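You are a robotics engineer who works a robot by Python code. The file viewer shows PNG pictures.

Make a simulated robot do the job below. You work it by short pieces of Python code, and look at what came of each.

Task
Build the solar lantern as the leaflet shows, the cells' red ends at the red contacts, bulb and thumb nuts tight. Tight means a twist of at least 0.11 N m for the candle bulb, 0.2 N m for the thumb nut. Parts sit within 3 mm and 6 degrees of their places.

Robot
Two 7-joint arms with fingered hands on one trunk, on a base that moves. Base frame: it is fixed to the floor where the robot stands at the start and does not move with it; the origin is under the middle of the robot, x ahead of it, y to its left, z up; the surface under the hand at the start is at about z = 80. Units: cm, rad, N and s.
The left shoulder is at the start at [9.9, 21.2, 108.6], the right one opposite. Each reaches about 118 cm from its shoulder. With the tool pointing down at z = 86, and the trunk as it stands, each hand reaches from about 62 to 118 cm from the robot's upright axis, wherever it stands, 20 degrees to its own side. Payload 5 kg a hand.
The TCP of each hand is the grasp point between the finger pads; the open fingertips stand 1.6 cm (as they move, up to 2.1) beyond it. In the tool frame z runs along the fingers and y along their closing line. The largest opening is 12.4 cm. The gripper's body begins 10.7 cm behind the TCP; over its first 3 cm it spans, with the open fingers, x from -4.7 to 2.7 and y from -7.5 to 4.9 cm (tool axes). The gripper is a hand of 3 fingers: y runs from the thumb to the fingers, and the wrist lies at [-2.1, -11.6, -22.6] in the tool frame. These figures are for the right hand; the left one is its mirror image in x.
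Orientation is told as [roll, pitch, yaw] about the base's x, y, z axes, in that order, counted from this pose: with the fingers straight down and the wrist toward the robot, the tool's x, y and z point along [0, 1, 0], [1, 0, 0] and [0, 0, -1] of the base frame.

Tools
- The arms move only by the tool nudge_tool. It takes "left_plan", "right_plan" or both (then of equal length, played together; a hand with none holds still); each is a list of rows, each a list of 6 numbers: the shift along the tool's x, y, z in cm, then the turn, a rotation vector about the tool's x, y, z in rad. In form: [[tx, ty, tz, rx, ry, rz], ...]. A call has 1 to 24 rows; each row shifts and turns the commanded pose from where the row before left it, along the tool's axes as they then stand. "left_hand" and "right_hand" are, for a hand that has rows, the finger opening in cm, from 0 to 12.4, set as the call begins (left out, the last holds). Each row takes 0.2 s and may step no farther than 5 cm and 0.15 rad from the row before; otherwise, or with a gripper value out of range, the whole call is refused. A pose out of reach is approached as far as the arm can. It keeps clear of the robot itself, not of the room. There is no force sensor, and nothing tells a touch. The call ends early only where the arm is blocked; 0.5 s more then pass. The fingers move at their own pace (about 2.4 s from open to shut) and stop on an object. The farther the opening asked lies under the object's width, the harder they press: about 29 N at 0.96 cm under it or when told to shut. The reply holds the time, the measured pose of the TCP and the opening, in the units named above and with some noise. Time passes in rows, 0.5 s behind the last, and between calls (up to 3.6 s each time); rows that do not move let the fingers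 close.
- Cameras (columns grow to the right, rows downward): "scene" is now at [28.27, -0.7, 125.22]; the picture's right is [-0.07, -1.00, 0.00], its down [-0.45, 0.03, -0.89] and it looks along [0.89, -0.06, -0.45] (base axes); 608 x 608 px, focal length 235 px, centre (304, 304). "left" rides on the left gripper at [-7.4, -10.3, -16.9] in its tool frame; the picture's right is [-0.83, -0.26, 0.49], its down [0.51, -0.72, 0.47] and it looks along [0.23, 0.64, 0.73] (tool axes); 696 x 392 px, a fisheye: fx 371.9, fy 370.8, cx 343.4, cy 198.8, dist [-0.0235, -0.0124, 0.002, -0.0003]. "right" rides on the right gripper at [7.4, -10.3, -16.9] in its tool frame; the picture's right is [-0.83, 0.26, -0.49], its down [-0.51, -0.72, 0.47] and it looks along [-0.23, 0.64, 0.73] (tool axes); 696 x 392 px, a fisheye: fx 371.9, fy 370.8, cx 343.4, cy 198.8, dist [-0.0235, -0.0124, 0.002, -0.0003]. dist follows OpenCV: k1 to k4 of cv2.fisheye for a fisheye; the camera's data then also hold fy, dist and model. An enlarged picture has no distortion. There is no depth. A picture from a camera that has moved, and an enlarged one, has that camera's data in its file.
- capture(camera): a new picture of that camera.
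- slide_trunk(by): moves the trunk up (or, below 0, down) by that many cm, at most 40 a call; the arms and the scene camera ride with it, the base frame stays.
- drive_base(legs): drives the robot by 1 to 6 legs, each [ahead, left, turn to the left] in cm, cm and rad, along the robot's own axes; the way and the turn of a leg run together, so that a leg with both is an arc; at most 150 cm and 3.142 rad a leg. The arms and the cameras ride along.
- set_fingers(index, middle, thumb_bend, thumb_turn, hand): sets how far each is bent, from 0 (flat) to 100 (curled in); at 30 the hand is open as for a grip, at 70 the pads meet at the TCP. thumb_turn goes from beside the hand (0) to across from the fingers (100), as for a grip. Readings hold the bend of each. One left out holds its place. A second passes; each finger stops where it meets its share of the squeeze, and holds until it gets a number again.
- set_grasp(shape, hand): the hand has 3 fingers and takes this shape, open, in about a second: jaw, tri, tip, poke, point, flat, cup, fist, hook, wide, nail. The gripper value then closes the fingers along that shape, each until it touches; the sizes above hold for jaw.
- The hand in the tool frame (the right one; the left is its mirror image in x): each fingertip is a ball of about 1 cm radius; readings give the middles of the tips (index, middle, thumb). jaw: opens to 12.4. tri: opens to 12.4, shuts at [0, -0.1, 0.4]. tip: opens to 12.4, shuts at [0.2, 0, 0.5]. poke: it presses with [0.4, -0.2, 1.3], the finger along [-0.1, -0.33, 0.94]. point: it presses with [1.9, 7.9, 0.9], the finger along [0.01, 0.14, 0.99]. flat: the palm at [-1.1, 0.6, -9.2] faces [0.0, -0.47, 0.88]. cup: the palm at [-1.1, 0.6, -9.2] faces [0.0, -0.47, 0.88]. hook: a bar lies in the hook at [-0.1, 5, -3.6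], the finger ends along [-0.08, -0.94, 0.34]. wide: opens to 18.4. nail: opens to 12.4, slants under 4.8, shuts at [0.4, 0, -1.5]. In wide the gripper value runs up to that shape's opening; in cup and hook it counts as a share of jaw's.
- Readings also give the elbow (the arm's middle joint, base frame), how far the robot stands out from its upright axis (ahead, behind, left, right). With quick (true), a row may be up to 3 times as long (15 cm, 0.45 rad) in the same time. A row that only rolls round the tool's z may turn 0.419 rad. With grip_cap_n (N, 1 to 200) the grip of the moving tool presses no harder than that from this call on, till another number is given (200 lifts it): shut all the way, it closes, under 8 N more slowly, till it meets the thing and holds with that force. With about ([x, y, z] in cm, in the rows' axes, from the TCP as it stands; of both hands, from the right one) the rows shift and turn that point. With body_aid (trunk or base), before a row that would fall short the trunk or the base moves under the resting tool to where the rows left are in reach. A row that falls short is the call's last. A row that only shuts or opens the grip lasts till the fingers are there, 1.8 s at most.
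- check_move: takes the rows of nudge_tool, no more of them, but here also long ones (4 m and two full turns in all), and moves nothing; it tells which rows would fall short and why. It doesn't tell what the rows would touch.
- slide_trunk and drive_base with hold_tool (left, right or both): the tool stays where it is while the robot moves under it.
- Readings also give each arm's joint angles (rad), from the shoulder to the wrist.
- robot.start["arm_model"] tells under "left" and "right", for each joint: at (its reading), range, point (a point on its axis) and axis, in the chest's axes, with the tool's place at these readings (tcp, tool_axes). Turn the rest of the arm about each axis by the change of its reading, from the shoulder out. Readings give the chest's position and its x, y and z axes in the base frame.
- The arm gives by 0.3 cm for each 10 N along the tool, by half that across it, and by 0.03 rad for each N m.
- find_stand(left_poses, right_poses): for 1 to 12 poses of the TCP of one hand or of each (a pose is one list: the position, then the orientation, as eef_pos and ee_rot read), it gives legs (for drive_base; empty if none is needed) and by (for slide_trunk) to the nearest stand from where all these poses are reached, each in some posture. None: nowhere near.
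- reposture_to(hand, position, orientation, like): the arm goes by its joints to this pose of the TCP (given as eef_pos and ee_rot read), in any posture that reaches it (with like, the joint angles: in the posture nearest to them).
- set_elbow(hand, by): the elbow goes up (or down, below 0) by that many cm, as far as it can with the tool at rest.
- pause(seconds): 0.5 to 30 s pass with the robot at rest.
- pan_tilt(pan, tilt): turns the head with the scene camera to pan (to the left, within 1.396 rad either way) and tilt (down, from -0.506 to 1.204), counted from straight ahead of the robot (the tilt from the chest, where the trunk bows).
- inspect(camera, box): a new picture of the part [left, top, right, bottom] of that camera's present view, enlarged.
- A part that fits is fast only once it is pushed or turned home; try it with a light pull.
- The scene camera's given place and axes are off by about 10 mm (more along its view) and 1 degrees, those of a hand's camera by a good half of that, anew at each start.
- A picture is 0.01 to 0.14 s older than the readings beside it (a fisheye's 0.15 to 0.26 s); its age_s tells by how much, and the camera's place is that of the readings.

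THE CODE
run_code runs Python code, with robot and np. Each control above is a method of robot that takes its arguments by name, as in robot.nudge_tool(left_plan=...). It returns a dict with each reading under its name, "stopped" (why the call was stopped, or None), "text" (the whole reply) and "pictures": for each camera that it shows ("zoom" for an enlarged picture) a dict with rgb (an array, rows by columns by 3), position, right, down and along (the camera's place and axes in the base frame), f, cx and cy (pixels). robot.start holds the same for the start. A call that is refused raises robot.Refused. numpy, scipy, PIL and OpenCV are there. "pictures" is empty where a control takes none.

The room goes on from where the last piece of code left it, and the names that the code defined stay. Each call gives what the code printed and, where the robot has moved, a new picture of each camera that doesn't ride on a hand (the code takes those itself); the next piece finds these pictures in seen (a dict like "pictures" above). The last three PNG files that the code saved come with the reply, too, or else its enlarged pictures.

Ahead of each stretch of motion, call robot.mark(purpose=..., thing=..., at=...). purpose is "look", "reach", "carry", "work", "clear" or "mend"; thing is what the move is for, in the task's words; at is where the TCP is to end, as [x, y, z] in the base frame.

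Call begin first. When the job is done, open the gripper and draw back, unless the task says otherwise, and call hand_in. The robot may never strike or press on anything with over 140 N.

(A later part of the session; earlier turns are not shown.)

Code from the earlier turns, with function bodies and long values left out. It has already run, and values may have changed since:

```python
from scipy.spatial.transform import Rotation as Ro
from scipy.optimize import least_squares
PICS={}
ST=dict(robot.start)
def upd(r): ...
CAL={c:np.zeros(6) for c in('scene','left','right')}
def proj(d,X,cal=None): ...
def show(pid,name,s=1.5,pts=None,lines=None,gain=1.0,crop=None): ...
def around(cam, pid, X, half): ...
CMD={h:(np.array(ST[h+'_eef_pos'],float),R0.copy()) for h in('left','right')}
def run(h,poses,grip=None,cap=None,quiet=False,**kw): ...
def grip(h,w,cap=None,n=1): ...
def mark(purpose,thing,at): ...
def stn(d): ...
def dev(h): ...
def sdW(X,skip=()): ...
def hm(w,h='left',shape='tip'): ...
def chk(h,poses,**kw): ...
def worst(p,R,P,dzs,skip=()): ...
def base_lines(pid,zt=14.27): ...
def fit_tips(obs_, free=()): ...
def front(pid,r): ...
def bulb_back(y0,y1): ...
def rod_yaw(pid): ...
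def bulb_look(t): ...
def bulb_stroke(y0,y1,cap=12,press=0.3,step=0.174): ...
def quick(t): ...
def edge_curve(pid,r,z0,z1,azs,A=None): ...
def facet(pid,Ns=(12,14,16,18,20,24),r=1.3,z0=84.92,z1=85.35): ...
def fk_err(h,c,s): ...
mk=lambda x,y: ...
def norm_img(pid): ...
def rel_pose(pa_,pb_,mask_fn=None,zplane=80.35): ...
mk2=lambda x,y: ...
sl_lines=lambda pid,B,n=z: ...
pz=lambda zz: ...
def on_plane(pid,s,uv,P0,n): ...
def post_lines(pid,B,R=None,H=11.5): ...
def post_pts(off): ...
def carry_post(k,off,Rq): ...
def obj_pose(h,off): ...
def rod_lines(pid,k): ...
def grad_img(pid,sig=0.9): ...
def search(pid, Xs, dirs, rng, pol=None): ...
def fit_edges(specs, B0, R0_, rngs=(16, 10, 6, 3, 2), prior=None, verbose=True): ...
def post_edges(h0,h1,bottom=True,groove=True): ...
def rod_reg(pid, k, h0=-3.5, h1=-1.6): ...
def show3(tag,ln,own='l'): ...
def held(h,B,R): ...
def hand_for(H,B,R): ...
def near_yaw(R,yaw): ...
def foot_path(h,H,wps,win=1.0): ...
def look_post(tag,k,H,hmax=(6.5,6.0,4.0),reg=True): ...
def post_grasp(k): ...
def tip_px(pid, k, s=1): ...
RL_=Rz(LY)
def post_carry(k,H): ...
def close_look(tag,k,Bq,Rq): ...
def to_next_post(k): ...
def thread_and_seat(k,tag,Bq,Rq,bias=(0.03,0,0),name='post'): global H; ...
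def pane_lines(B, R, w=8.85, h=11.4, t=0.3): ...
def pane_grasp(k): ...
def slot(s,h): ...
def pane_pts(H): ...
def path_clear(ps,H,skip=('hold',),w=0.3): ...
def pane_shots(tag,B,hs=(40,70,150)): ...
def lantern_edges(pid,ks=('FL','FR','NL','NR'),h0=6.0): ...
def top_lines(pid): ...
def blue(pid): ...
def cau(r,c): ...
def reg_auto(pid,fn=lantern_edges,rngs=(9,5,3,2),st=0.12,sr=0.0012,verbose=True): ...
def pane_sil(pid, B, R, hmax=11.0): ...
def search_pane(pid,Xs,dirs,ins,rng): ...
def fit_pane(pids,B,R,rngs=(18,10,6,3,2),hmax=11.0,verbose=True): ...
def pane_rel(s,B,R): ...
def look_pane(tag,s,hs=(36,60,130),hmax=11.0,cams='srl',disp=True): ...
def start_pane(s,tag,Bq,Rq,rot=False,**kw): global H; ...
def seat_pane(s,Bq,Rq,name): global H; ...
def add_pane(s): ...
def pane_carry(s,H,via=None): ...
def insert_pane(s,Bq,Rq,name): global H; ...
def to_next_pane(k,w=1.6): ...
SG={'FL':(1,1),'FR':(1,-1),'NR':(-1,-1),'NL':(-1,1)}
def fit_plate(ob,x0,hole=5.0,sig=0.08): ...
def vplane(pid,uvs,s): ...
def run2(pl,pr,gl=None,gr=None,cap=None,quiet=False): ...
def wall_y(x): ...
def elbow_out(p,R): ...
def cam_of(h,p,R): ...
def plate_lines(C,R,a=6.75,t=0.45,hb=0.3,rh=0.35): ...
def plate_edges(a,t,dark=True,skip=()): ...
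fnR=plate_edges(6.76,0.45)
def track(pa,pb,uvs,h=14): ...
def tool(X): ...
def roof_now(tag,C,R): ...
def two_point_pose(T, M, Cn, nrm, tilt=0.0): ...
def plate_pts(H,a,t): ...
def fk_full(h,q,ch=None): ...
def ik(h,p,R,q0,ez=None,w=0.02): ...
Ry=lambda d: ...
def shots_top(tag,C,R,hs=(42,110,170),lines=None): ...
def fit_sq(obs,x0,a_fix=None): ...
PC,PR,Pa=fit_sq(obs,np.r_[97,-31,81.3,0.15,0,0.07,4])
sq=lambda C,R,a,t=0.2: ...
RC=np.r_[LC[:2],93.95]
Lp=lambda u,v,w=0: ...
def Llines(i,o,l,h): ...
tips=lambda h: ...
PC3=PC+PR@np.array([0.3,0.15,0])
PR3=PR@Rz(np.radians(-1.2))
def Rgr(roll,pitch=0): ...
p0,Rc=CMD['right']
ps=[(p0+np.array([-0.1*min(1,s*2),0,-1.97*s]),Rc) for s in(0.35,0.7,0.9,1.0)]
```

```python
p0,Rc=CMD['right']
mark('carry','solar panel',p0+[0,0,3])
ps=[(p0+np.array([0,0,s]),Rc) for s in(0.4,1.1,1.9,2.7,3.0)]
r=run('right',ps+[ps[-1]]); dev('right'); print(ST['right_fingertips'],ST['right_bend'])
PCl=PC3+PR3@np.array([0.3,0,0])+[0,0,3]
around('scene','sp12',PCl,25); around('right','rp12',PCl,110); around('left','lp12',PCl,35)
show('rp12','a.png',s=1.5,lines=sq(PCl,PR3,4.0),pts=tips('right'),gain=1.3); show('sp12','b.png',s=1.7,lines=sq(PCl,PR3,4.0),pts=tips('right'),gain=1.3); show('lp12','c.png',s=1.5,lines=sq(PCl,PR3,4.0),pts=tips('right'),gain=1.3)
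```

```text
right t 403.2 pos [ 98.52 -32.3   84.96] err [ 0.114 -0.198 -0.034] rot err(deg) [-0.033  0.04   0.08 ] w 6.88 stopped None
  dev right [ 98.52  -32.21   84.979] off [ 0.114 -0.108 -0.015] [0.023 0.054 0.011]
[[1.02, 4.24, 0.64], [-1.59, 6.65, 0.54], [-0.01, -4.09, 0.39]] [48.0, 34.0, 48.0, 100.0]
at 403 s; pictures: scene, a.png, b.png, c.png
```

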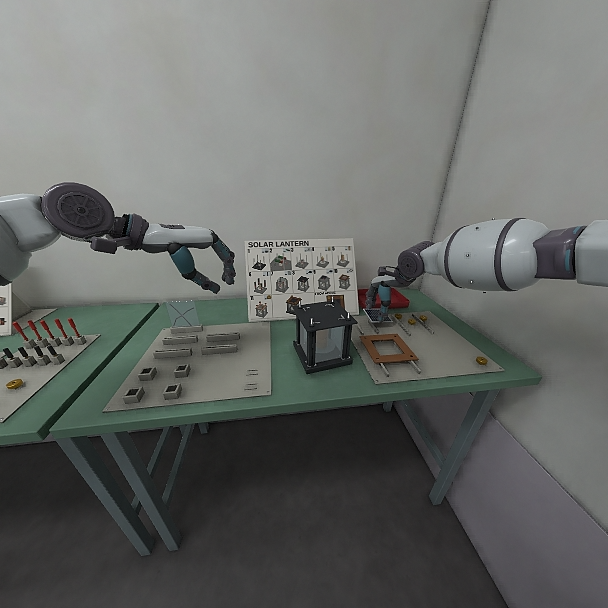

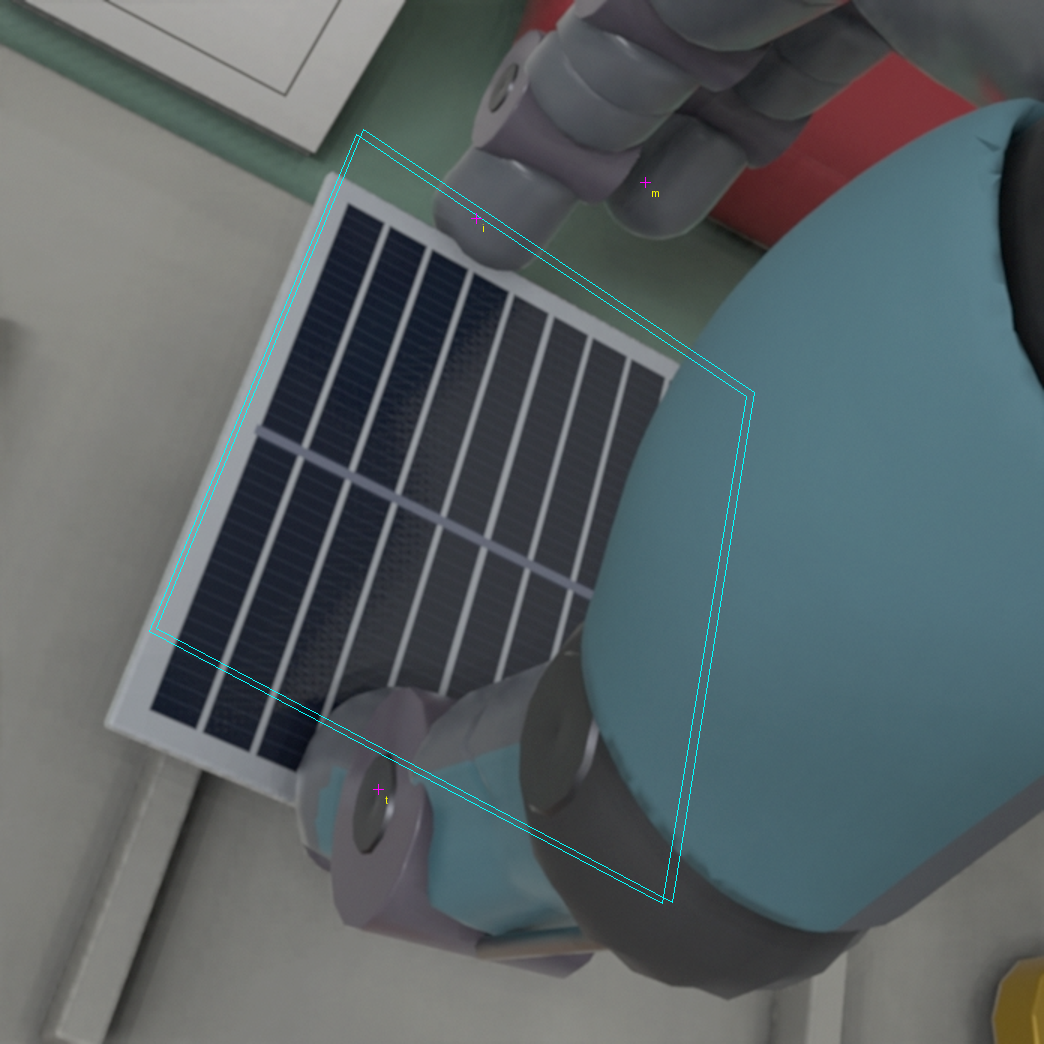

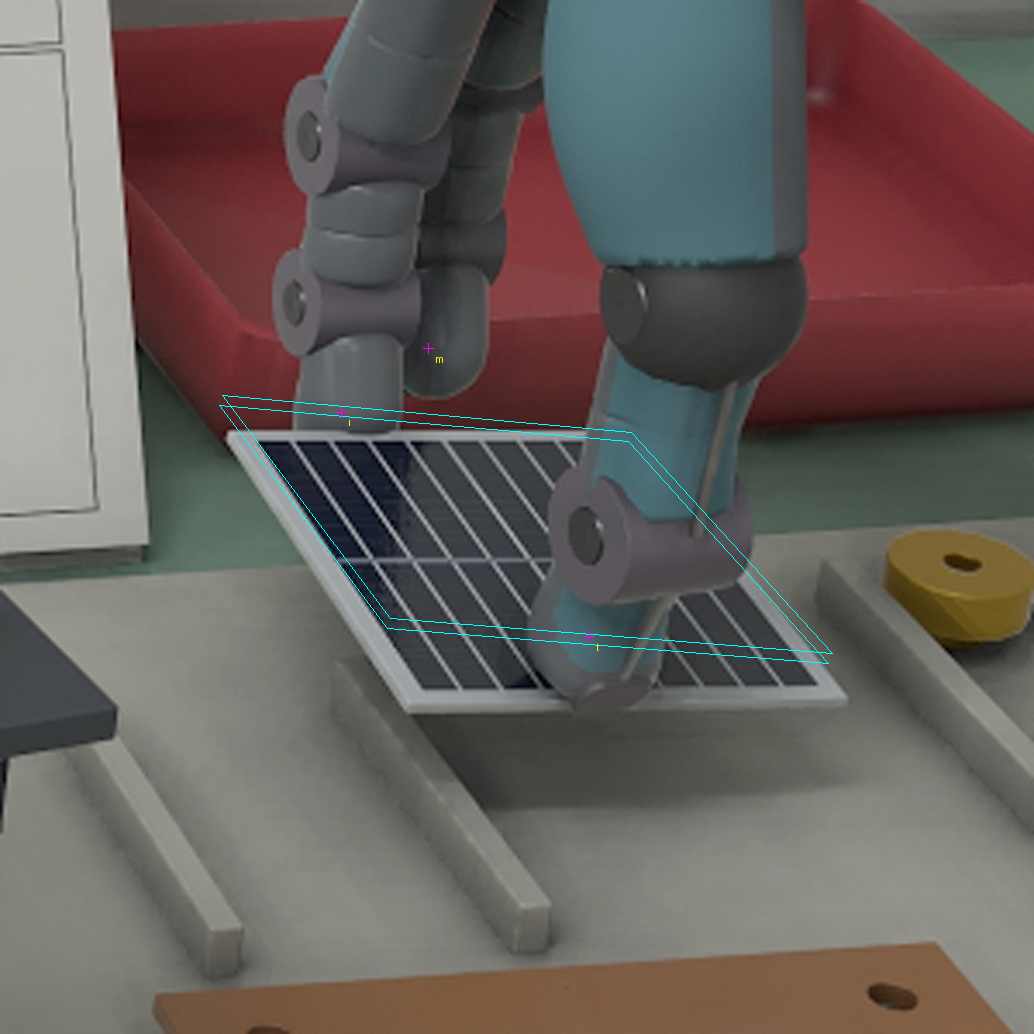

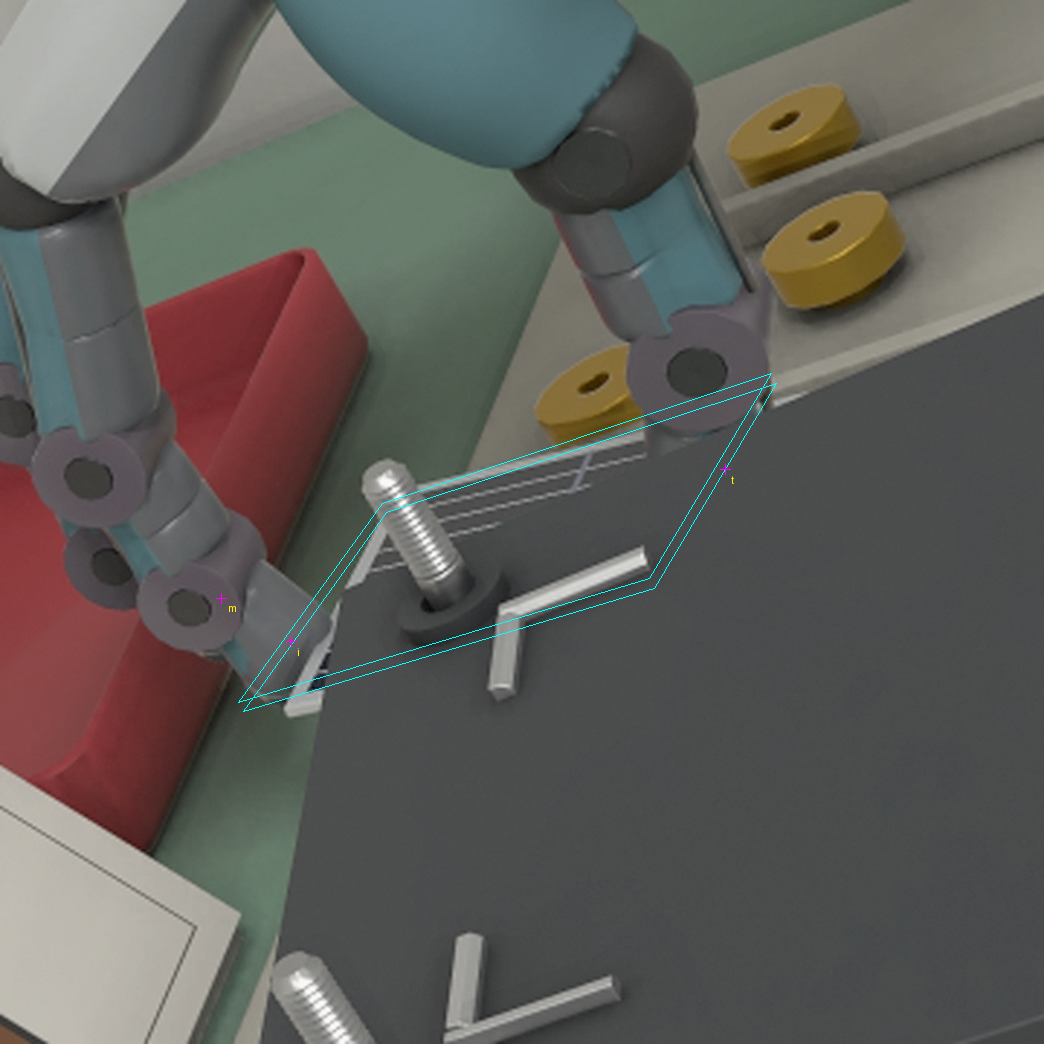

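```python
print(robot.check_move(right_plan=[[0,0,0,0,0,0]])['text'],tips('right'))
ob3={'sp12':(1.7,{'FL':(227,431),'NL':(409,704),'NR':(847,698)}),'rp12':(1.5,{'FL':(331,173),'NL':(106,720),'FR':(681,366)}),'lp12':(1.5,{'FL':(285,709)})}
Cq,Rq,aq=fit_sq(ob3,np.r_[PCl,0.1,0,0.07,4],a_fix=3.99)
for k,v in tips('right').items(): print(k,Rq.T@(v+np.array([0.11,-0.1,0])-Cq))
around('scene','sp13',Cq+Rq@np.array([-4,0.5,0]),12); around('left','lp13',Cq+Rq@np.array([4,1.5,0.5]),18); around('right','rp13',Cq+Rq@np.array([4,1.5,0.5]),33)
show('sp13','a.png',s=1.7,gain=1.4); show('lp13','b.png',s=1.5,gain=1.4,lines=sq(Cq,Rq,4.0)); show('rp13','c.png',s=1.5,gain=1.4,lines=sq(Cq,Rq,4.0))
```

```text
every row is in reach
right fingertips at the last pose, as now bent (base frame): [[102.6, -30.9, 84.5], [105.2, -33.3, 84.4], [94.4, -32.4, 84.6]] {'i': array([102.577, -30.776,  84.473]), 'm': array([105.144, -33.232,  84.389]), 't': array([ 94.326, -32.333,  84.569])}
C [ 98.43  -32.567  83.555] normal [-0.074 -0.194  0.978] yaw 9.04862822663058 a 4.0 res [ -9.8  -0.8   3.6  -5.  -12.8   8.4 -15.8  -5.9  10.1   4.   18.8  13.1  -3.    3. ]
i [4.542 1.064 0.254]
m [ 6.669 -1.775  0.458]
t [-3.795  1.004  1.261]
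at 403 s; pictures: scene, a.png, b.png, c.png
```

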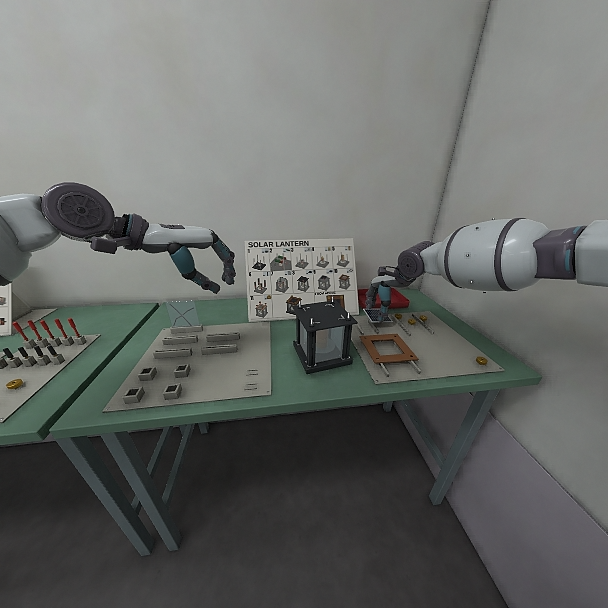

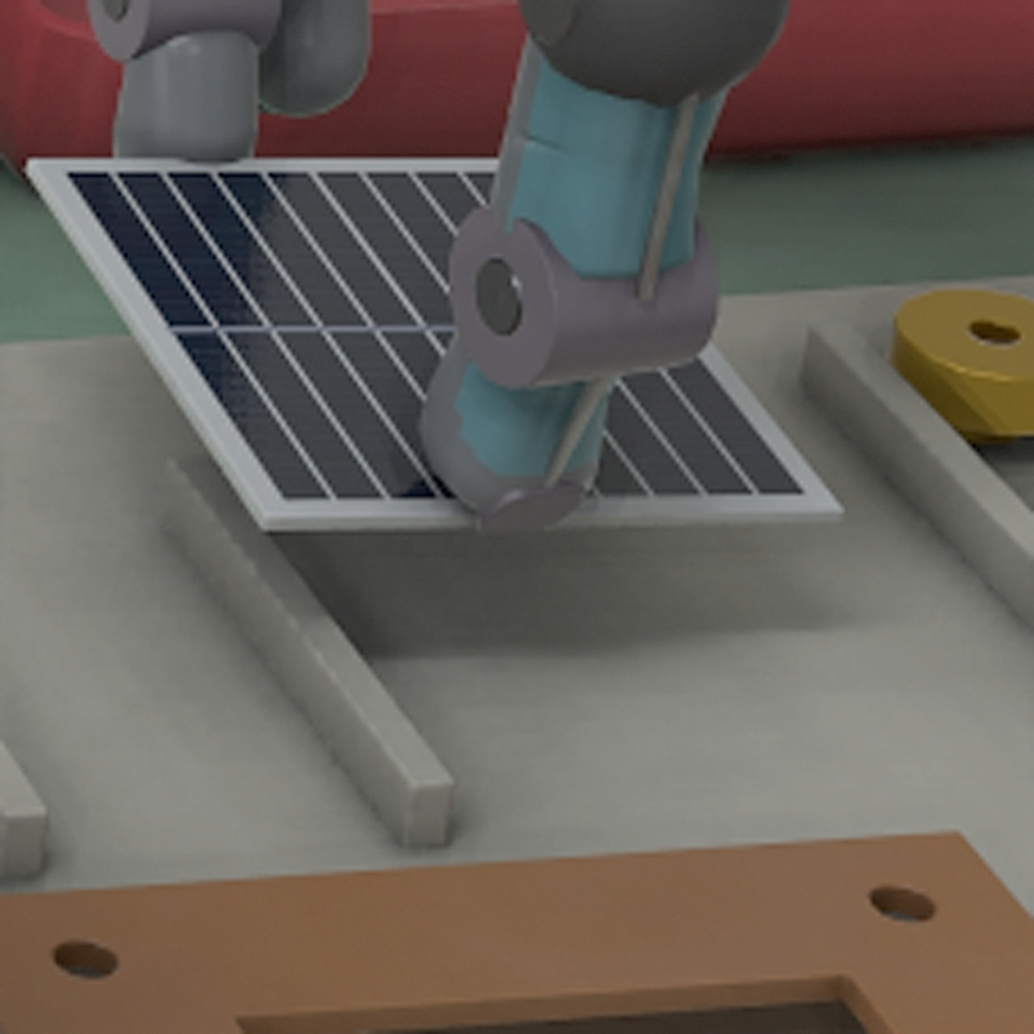

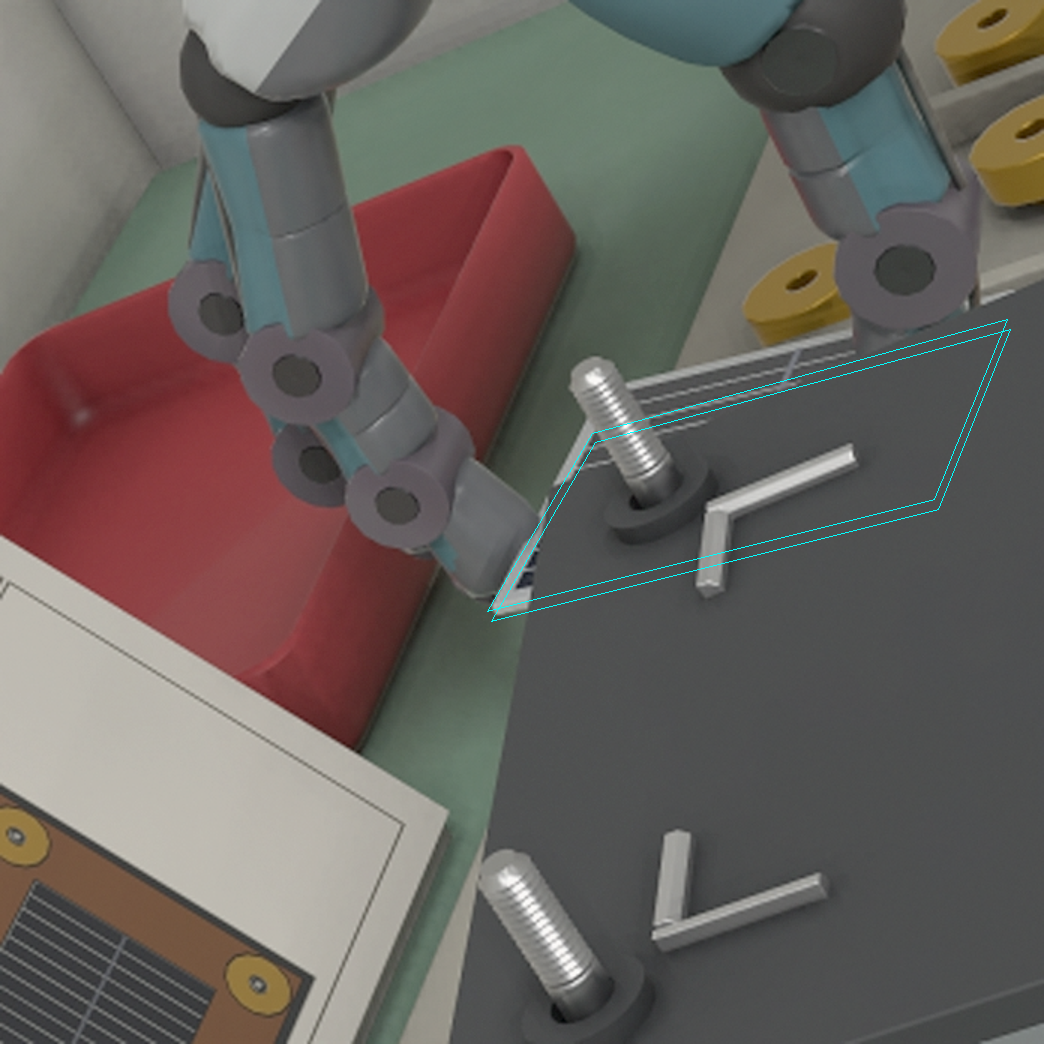

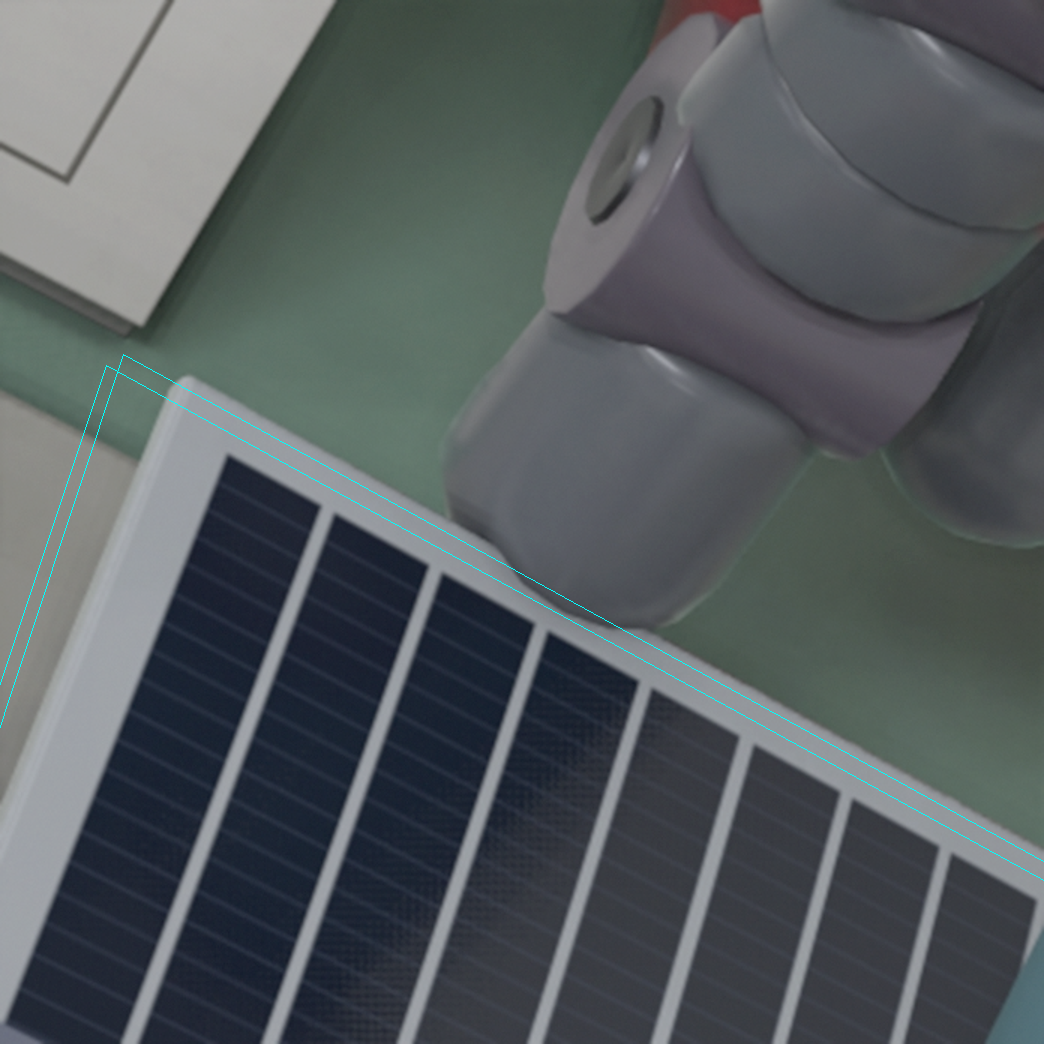

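```python
# size of the dark area from the earlier picture
for uv in ((216,406),(637,260),(911,533),(432,686)):
    print(PR.T@(on_plane('lx_panel',1.5,uv,PC,PR[:,2])-PC))
def fit_pts(ob,x0,sig=0.08):
    pids=list(ob)
    def f(x):
        R=Ro.from_rotvec(x[3:6]).as_matrix(); out=[]
        for j,pid in enumerate(pids):
            s,L=ob[pid]; cal=dict(CAL); key=stn(PICS[pid]); cal[key]=CAL.get(key,np.zeros(6))+np.r_[x[6+3*j:9+3*j],0,0,0]; out+=list(x[6+3*j:9+3*j]/sig)
            for X,uv in L: out+=list((proj(pid,x[:3]+R@np.array(X,float),cal)*s-np.array(uv)-0.5)/1.5)
        return np.array(out)
    q=least_squares(f,np.r_[x0,np.zeros(3*len(pids))]); R=Ro.from_rotvec(q.x[3:6]).as_matrix()
    print('C',q.x[:3],'normal(deg)',np.degrees(R[:2,2]),'yaw',np.degrees(np.arctan2(R[1,0],R[0,0])),'off',np.round(q.x[6:],2),'rms',np.sqrt(np.mean(q.fun**2)))
    return q.x[:3],R
a=3.99
ob={'sp12':(1.7,[((a,a,0),(227,431)),((-a,a,0),(409,704)),((-a,-a,0),(847,698))]),
    'rp12':(1.5,[((a,a,0),(331,173)),((-a,a,0),(107,720)),((0,3.65,0),(256,429)),((0,0,0),(485,543))]),
    'lp13':(1.5,[((a,a,0),(493,609)),((0,-3.65,0),(797,350))])}
Cq,Rq=fit_pts(ob,np.r_[PCl,0.05,0,0.07])
for k,v in tips('right').items(): print(k,Rq.T@(v+np.array([0.11,-0.1,0])-Cq))
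show('sp13','a.png',s=1.7,gain=1.4,lines=sq(Cq,Rq,4.0),pts=tips('right')); show('lp13','b.png',s=1.5,gain=1.4,lines=sq(Cq,Rq,4.0),pts=tips('right')); show('rp12','c.png',s=1.5,gain=1.4,lines=sq(Cq,Rq,4.0),pts=tips('right'))
```

```text
[ 3.738  3.624 -0.   ]
[ 3.682 -3.597 -0.   ]
[-3.619 -3.602  0.   ]
[-3.584  3.628 -0.   ]
C [ 98.224 -32.755  83.824] normal(deg) [-6.233 -5.287] yaw 5.502958345872631 off [ 0.02  0.03  0.01  0.03  0.02 -0.08 -0.05 -0.05  0.08] rms 0.9205703827736114
i [ 4.667  1.446 -0.016]
m [ 6.96  -1.265 -0.152]
t [-3.627  0.778  1.12 ]
at 403 s; pictures: a.png, b.png, c.png
```

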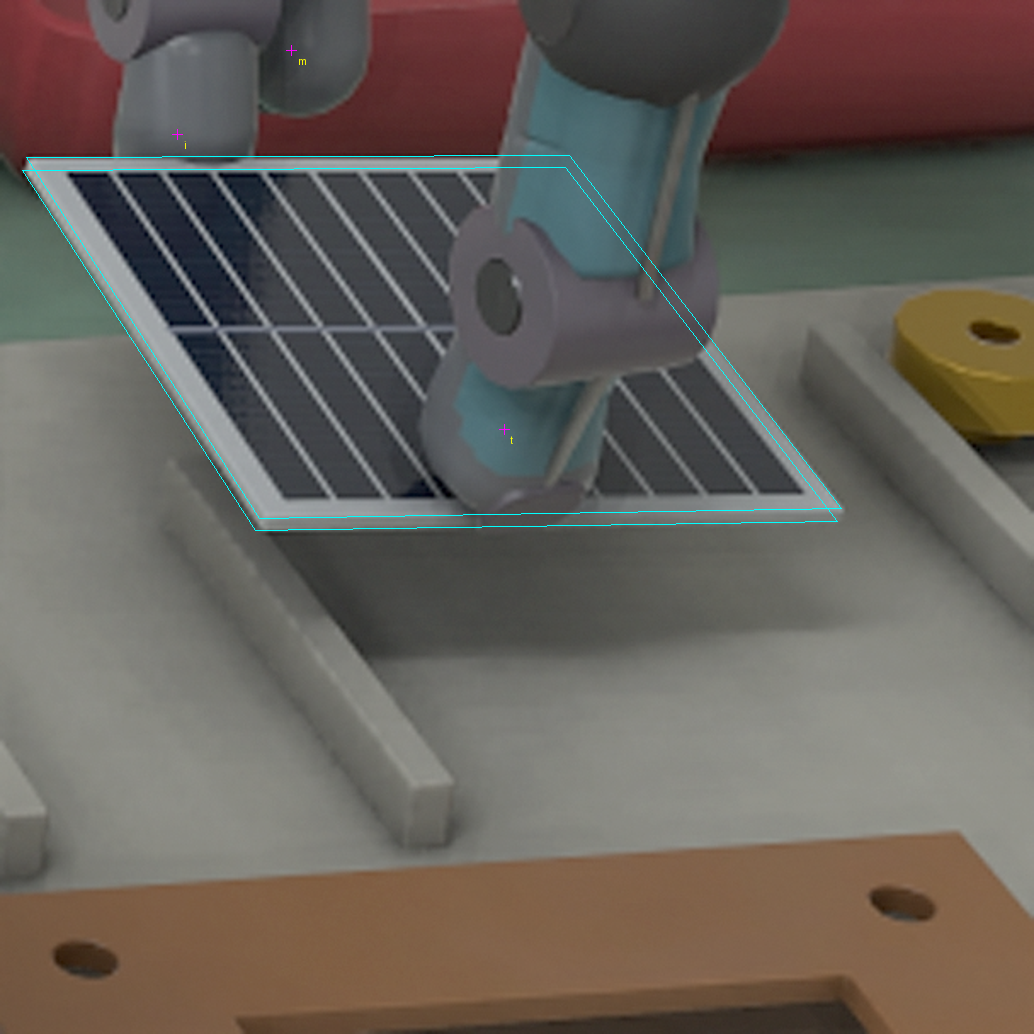

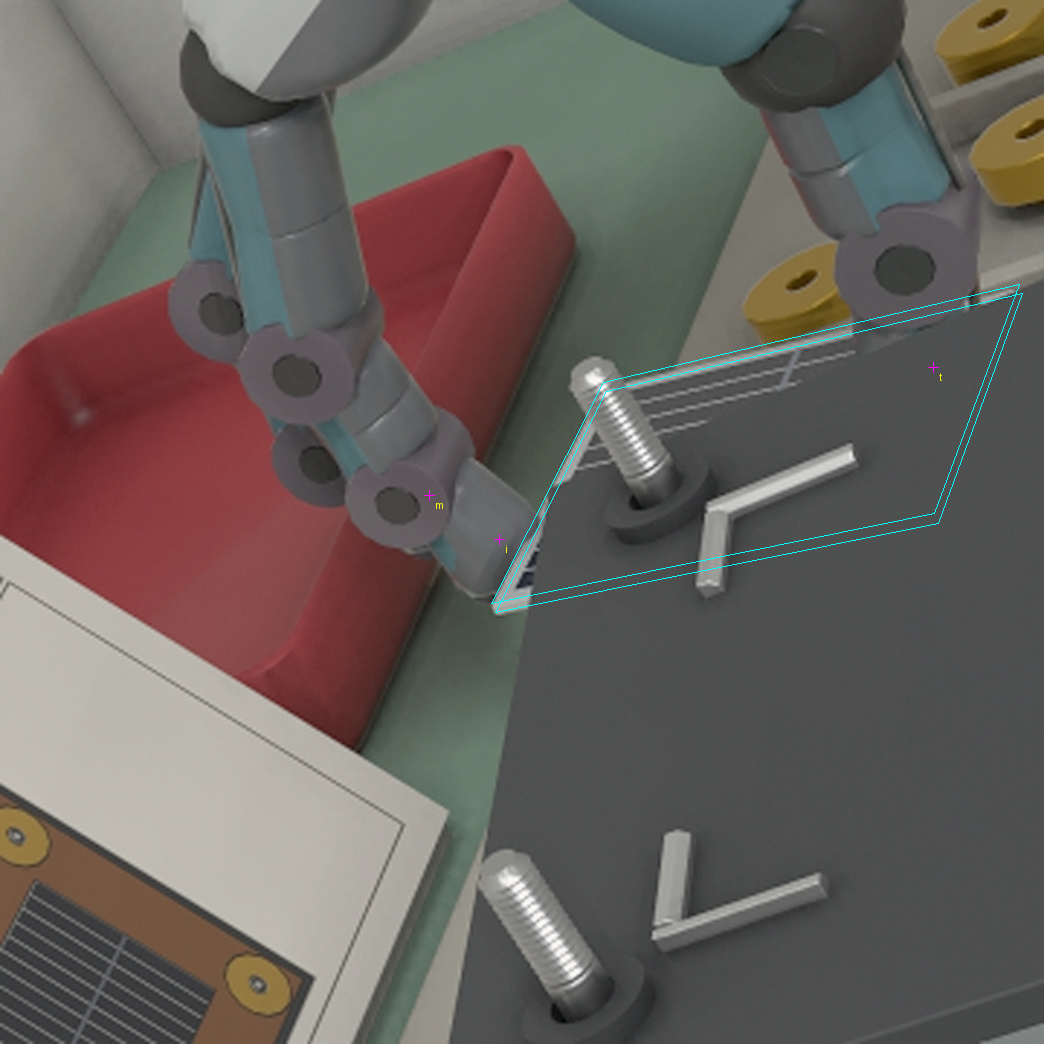

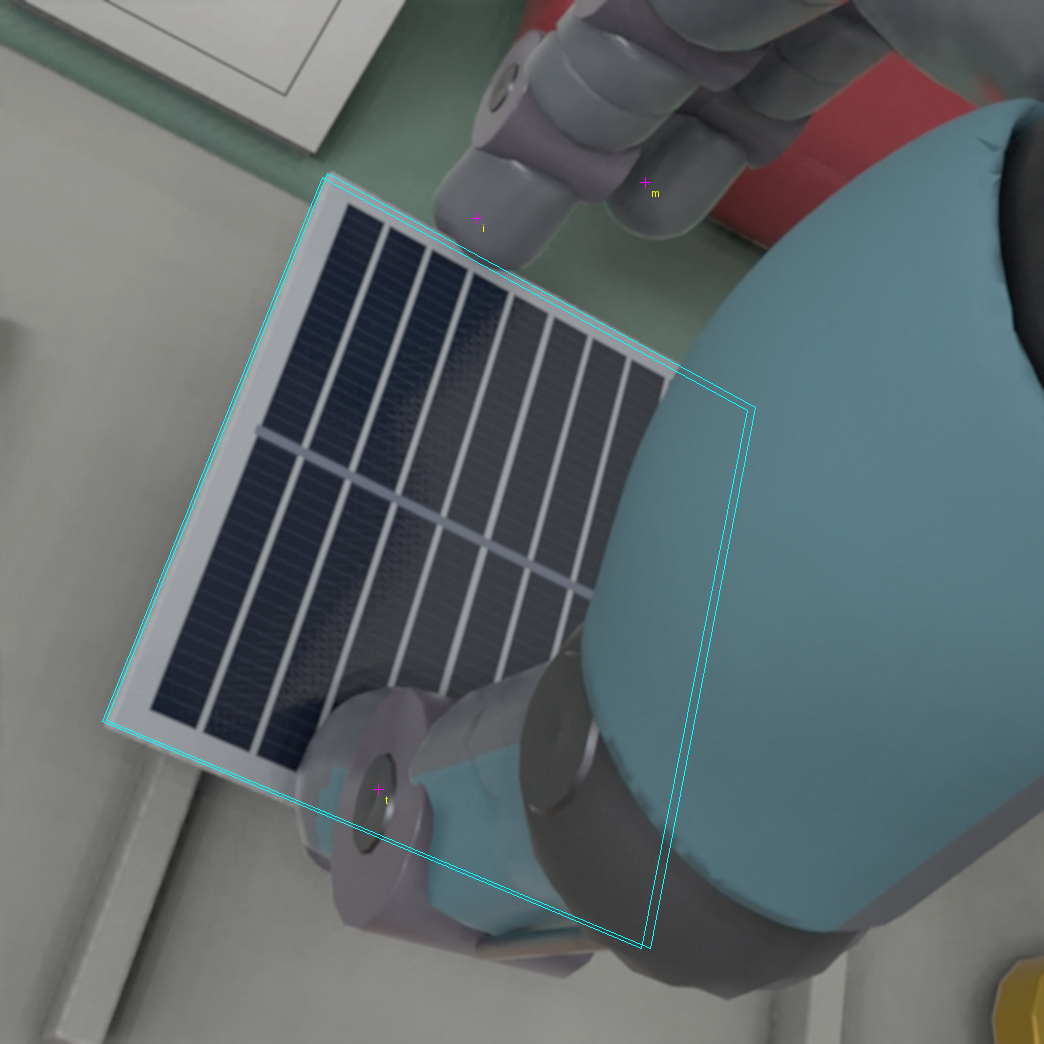

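```python
HP=held('right',Cq-np.array([0.1,-0.1,0]),Rq)
Cc=CMD['right'][0]+CMD['right'][1]@HP[0]
RT=RL_@Ro.from_euler('y',-5.0,degrees=True).as_matrix()
RC2=RC+np.array([0.04,-0.03,0.02])
wps=[(np.array([96.5,-31,91.]),None,3.0),(np.array([91,-24.5,98.6]),RT,3.5),(RC2+[0,0,4.8],RT,3.5),(RC2+[0,0,1.9],RT,1.5)]
ps=foot_path('right',HP,wps,2.0); print(len(ps)); chk('right',ps)
g=np.linspace(-4,4,9); PPts=np.array([[u,v,-0.2] for u in g for v in g]); P_=hm(11,'right','jaw')
for p,R in ps:
    B=p+R@HP[0]; o=sdW(B+PPts@(R@HP[1]).T); k=min(o,key=lambda n:o[n].min())
    print(np.round(B,1),k,round(o[k].min(),1),worst(p,R,P_,[0])[0],round(elbow_out(p,R)[1],1))
```

```text
15
every row is in reach
right fingertips at the last pose, as now bent (base frame): [[86.3, -8.1, 96.3], [89.2, -10.2, 96.4], [78.4, -10.7, 96.7]]
[ 98.  -32.5  84.5] railP 2.6 ('iprox', (1.03, 'leaflet')) 9.4
[ 97.5 -32.   86.6] leaflet 3.4 ('iprox', (0.56, 'leaflet')) 9.2
[ 96.9 -31.3  89.3] leaflet 4.0 ('idist', (0.13, 'leaflet')) 9.0
[ 95.8 -30.2  91.8] leaflet 4.9 ('idist', (1.12, 'leaflet')) 8.9
[ 94.3 -28.4  94.1] leaflet 6.1 ('mid', (2.43, 'leaflet')) 8.9
[ 92.7 -26.5  96.3] leaflet 7.3 ('mid', (3.8, 'leaflet')) 9.1
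[ 91.  -24.3  98. ] roof 5.8 ('mid', (5.26, 'leaflet')) 9.3
[ 89.3 -21.8  98.6] rodFR 4.0 ('ttip', (6.1, 'roof')) 9.6
[ 87.5 -18.9  98.7] rodFR 2.3 ('ttip', (3.91, 'rodNR')) 10.0
[ 85.7 -16.1  98.7] rodFR 2.4 ('ttip', (2.2, 'rodNR')) 10.5
[ 83.9 -13.3  98.7] rodFR 2.6 ('ttip', (2.96, 'rodNR')) 11.3
[ 82.5 -11.2  98.4] rodNR 1.9 ('mid', (3.22, 'rodFR')) 11.9
[ 82.1 -10.5  97.3] rodNR 1.2 ('itip', (2.55, 'roof')) 12.0
[ 82.1 -10.5  96.2] rodFR 1.1 ('itip', (1.47, 'roof')) 11.9
[ 82.1 -10.5  95.9] roof 1.0 ('itip', (1.11, 'roof')) 11.9
at 403 s; pictures: scene
```

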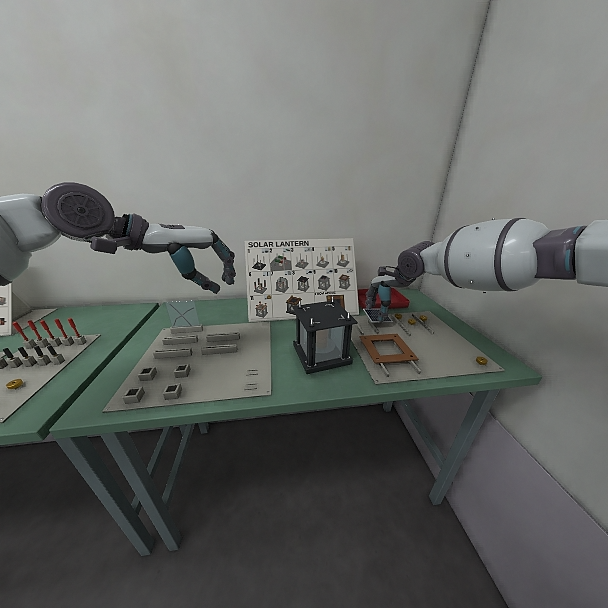

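```python
wps=[(np.array([94.8,-31.8,90.]),None,3.0),(np.array([90.5,-24.5,98.6]),RT,3.5),(RC2+[0,0,4.8],RT,3.5),(RC2+[0,0,1.7],RT,1.5)]
ps=foot_path('right',HP,wps,2.0); print(len(ps),min(worst(p,R,P_,[0])[0][1][0] for p,R in ps[1:-2]))
mark('carry','solar panel',ps[-1][0])
r=run('right',ps+[ps[-1]]*2); dev('right'); print(ST['right_fingertips'],ST['right_joint angles'])
Bn=CMD['right'][0]+CMD['right'][1]@HP[0]; Rn=CMD['right'][1]@HP[1]
pids=shots_top('panA',Bn-np.array([0,0,1.5]),Rn,hs=(36,80,130))
for pid in pids:
    show(pid,pid+'.png',s=1.7 if pid[0]=='s' else 1.5,lines=sq(Bn,Rn,4.0),gain=1.4)
```

```text
15 1.02
right t 406.8 pos [82.46 -9.87 96.74] err [ 0.151 -0.058 -0.043] rot err(deg) [ 0.055 -0.084  0.086] w 6.87 stopped None
  dev right [82.489 -9.792 96.698] off [ 0.18   0.02  -0.086] [ 0.151 -0.118  0.027]
[[1.02, 4.24, 0.64], [-1.59, 6.65, 0.54], [-0.01, -4.09, 0.39]] [-0.419, 2.471, 1.096, 1.787, 1.412, -0.967, 0.998]
  reg spanA [-0.051  0.042  0.024] [ 0.01  0.   -0.02] n 56 med 0.35
  reg lpanA [-0.125  0.008 -0.073] [ 0.02  0.03 -0.04] n 63 med 0.41
  reg rpanA [-0.122  0.017 -0.163] [0.   0.03 0.  ] n 31 med 0.34
at 407 s; pictures: scene, spanA.png, lpanA.png, rpanA.png
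```

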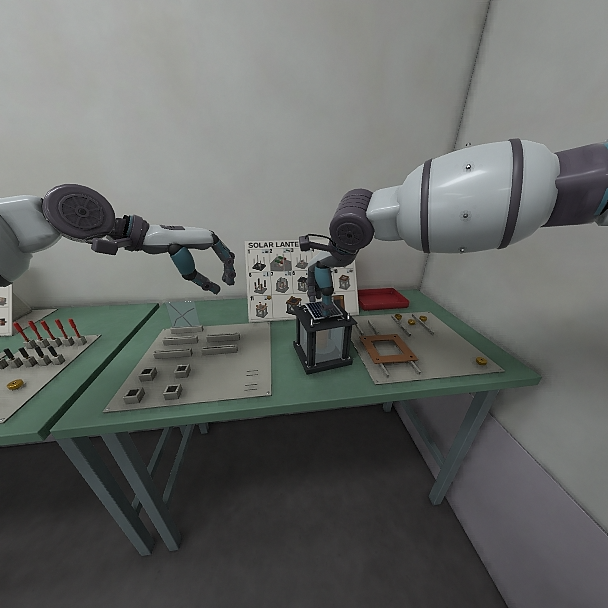

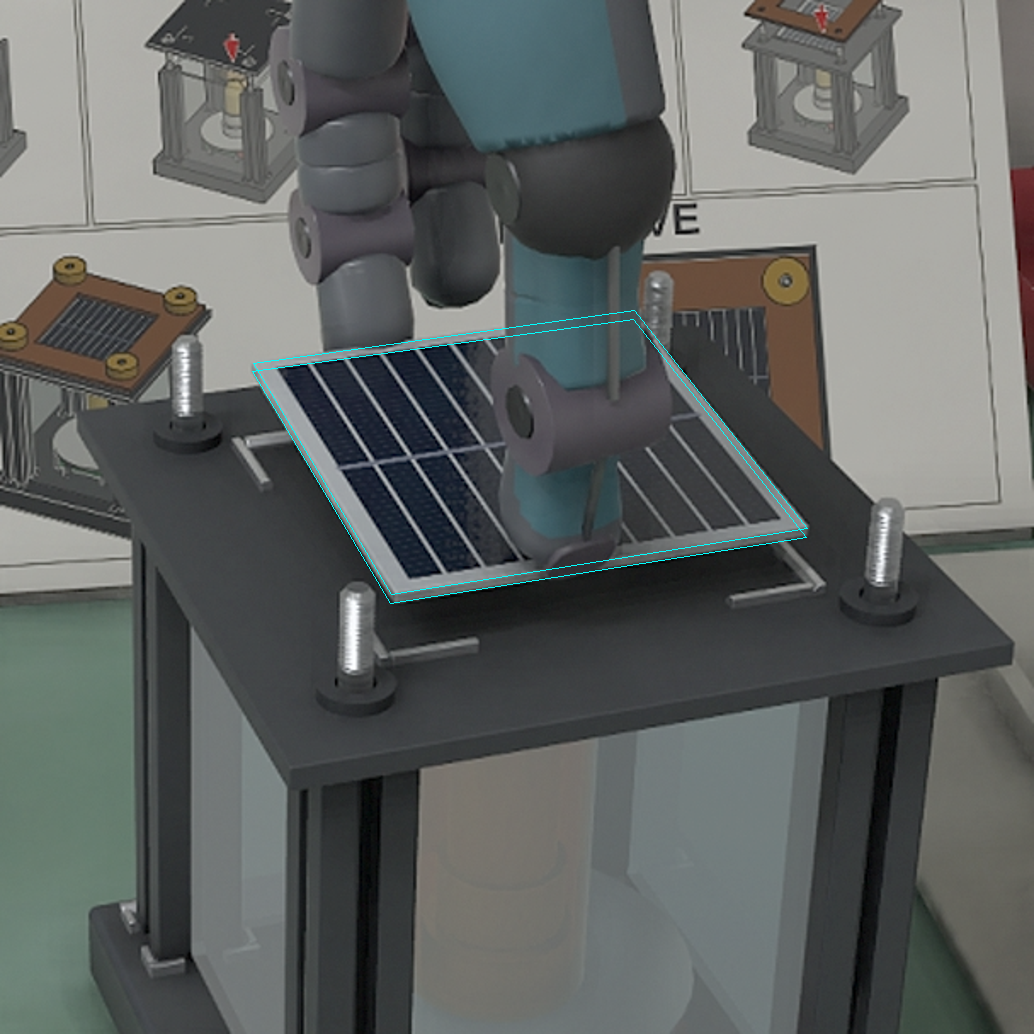

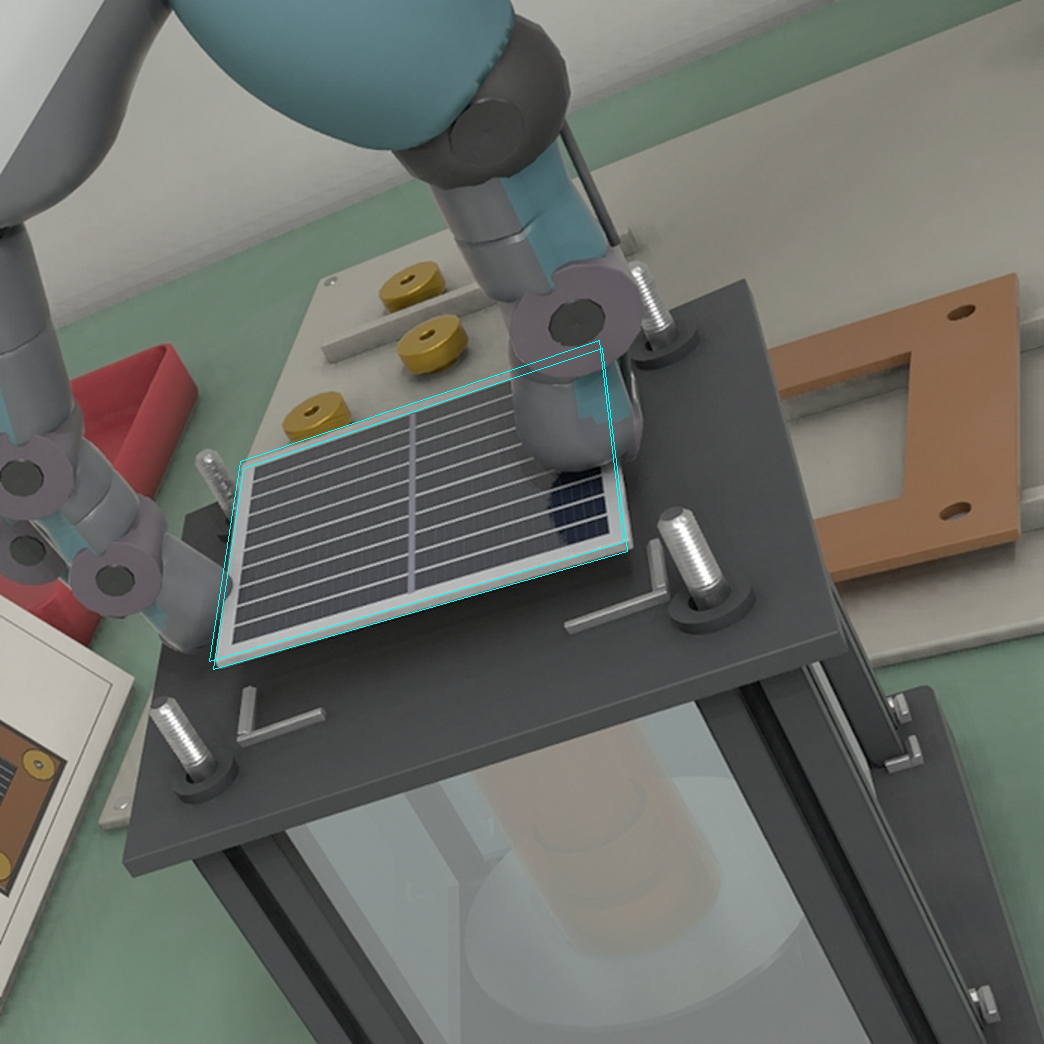

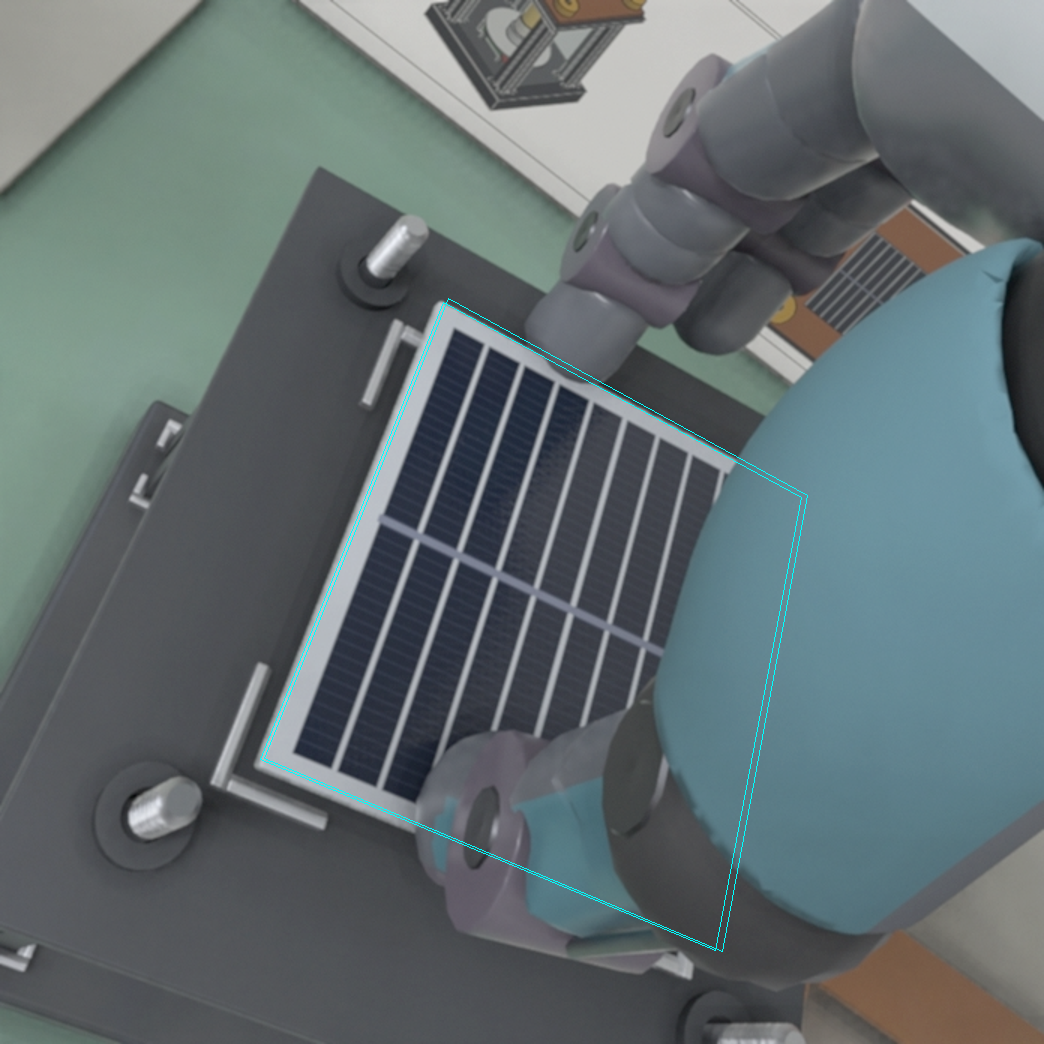

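```python
Br,Rr=fit_edges([(p,fnR) for p in pids],RC2,RL_,rngs=(8,5,3,2)); print('roof local',RL_.T@(Br-RC))
def cell_edges(pid,C,R):
    b=3.62; out=[]
    for ax in(0,1):
        for sg in(-1,1):
            P=lambda s:[sg*b,s,0] if ax==0 else [s,sg*b,0]
            dk=[-sg,0,0] if ax==0 else [0,-sg,0]
            out.append((P(-3.4),P(3.4),dk,30))
    return out
Bp,Rp=fit_edges([(p,cell_edges) for p in pids],Bn,Rn,rngs=(7,4,3,2)); print('panel local',RL_.T@(Bp-Br))
def Llines(C,R,i=4.06,o=4.28,l=2.45,h=0.26):
    out=[]
    for su,sv in SG.values():
        for w in (0,h):
            out.append([C+R@np.array([su*a,sv*b,w]) for a,b in ((i,i),(l,i),(l,o),(o,o),(o,l),(i,l),(i,i))])
    return out
for pid in pids:
    show(pid,pid+'.png',s=1.7 if pid[0]=='s' else 1.5,lines=sq(Bp,Rp,3.99)+Llines(Br,Rr),gain=1.4)
```

```text
fit B [ 82.12  -10.468  93.963] tilt [0.2  0.12] yaw 13.89 n 188 med 0.26
roof local [ 0.066 -0.017  0.013]
fit B [ 81.942 -10.44   95.783] tilt [-5.29 -1.22] yaw 14.34 n 252 med 0.35
panel local [-0.167  0.069  1.819]
at 407 s; pictures: spanA.png, lpanA.png, rpanA.png
```

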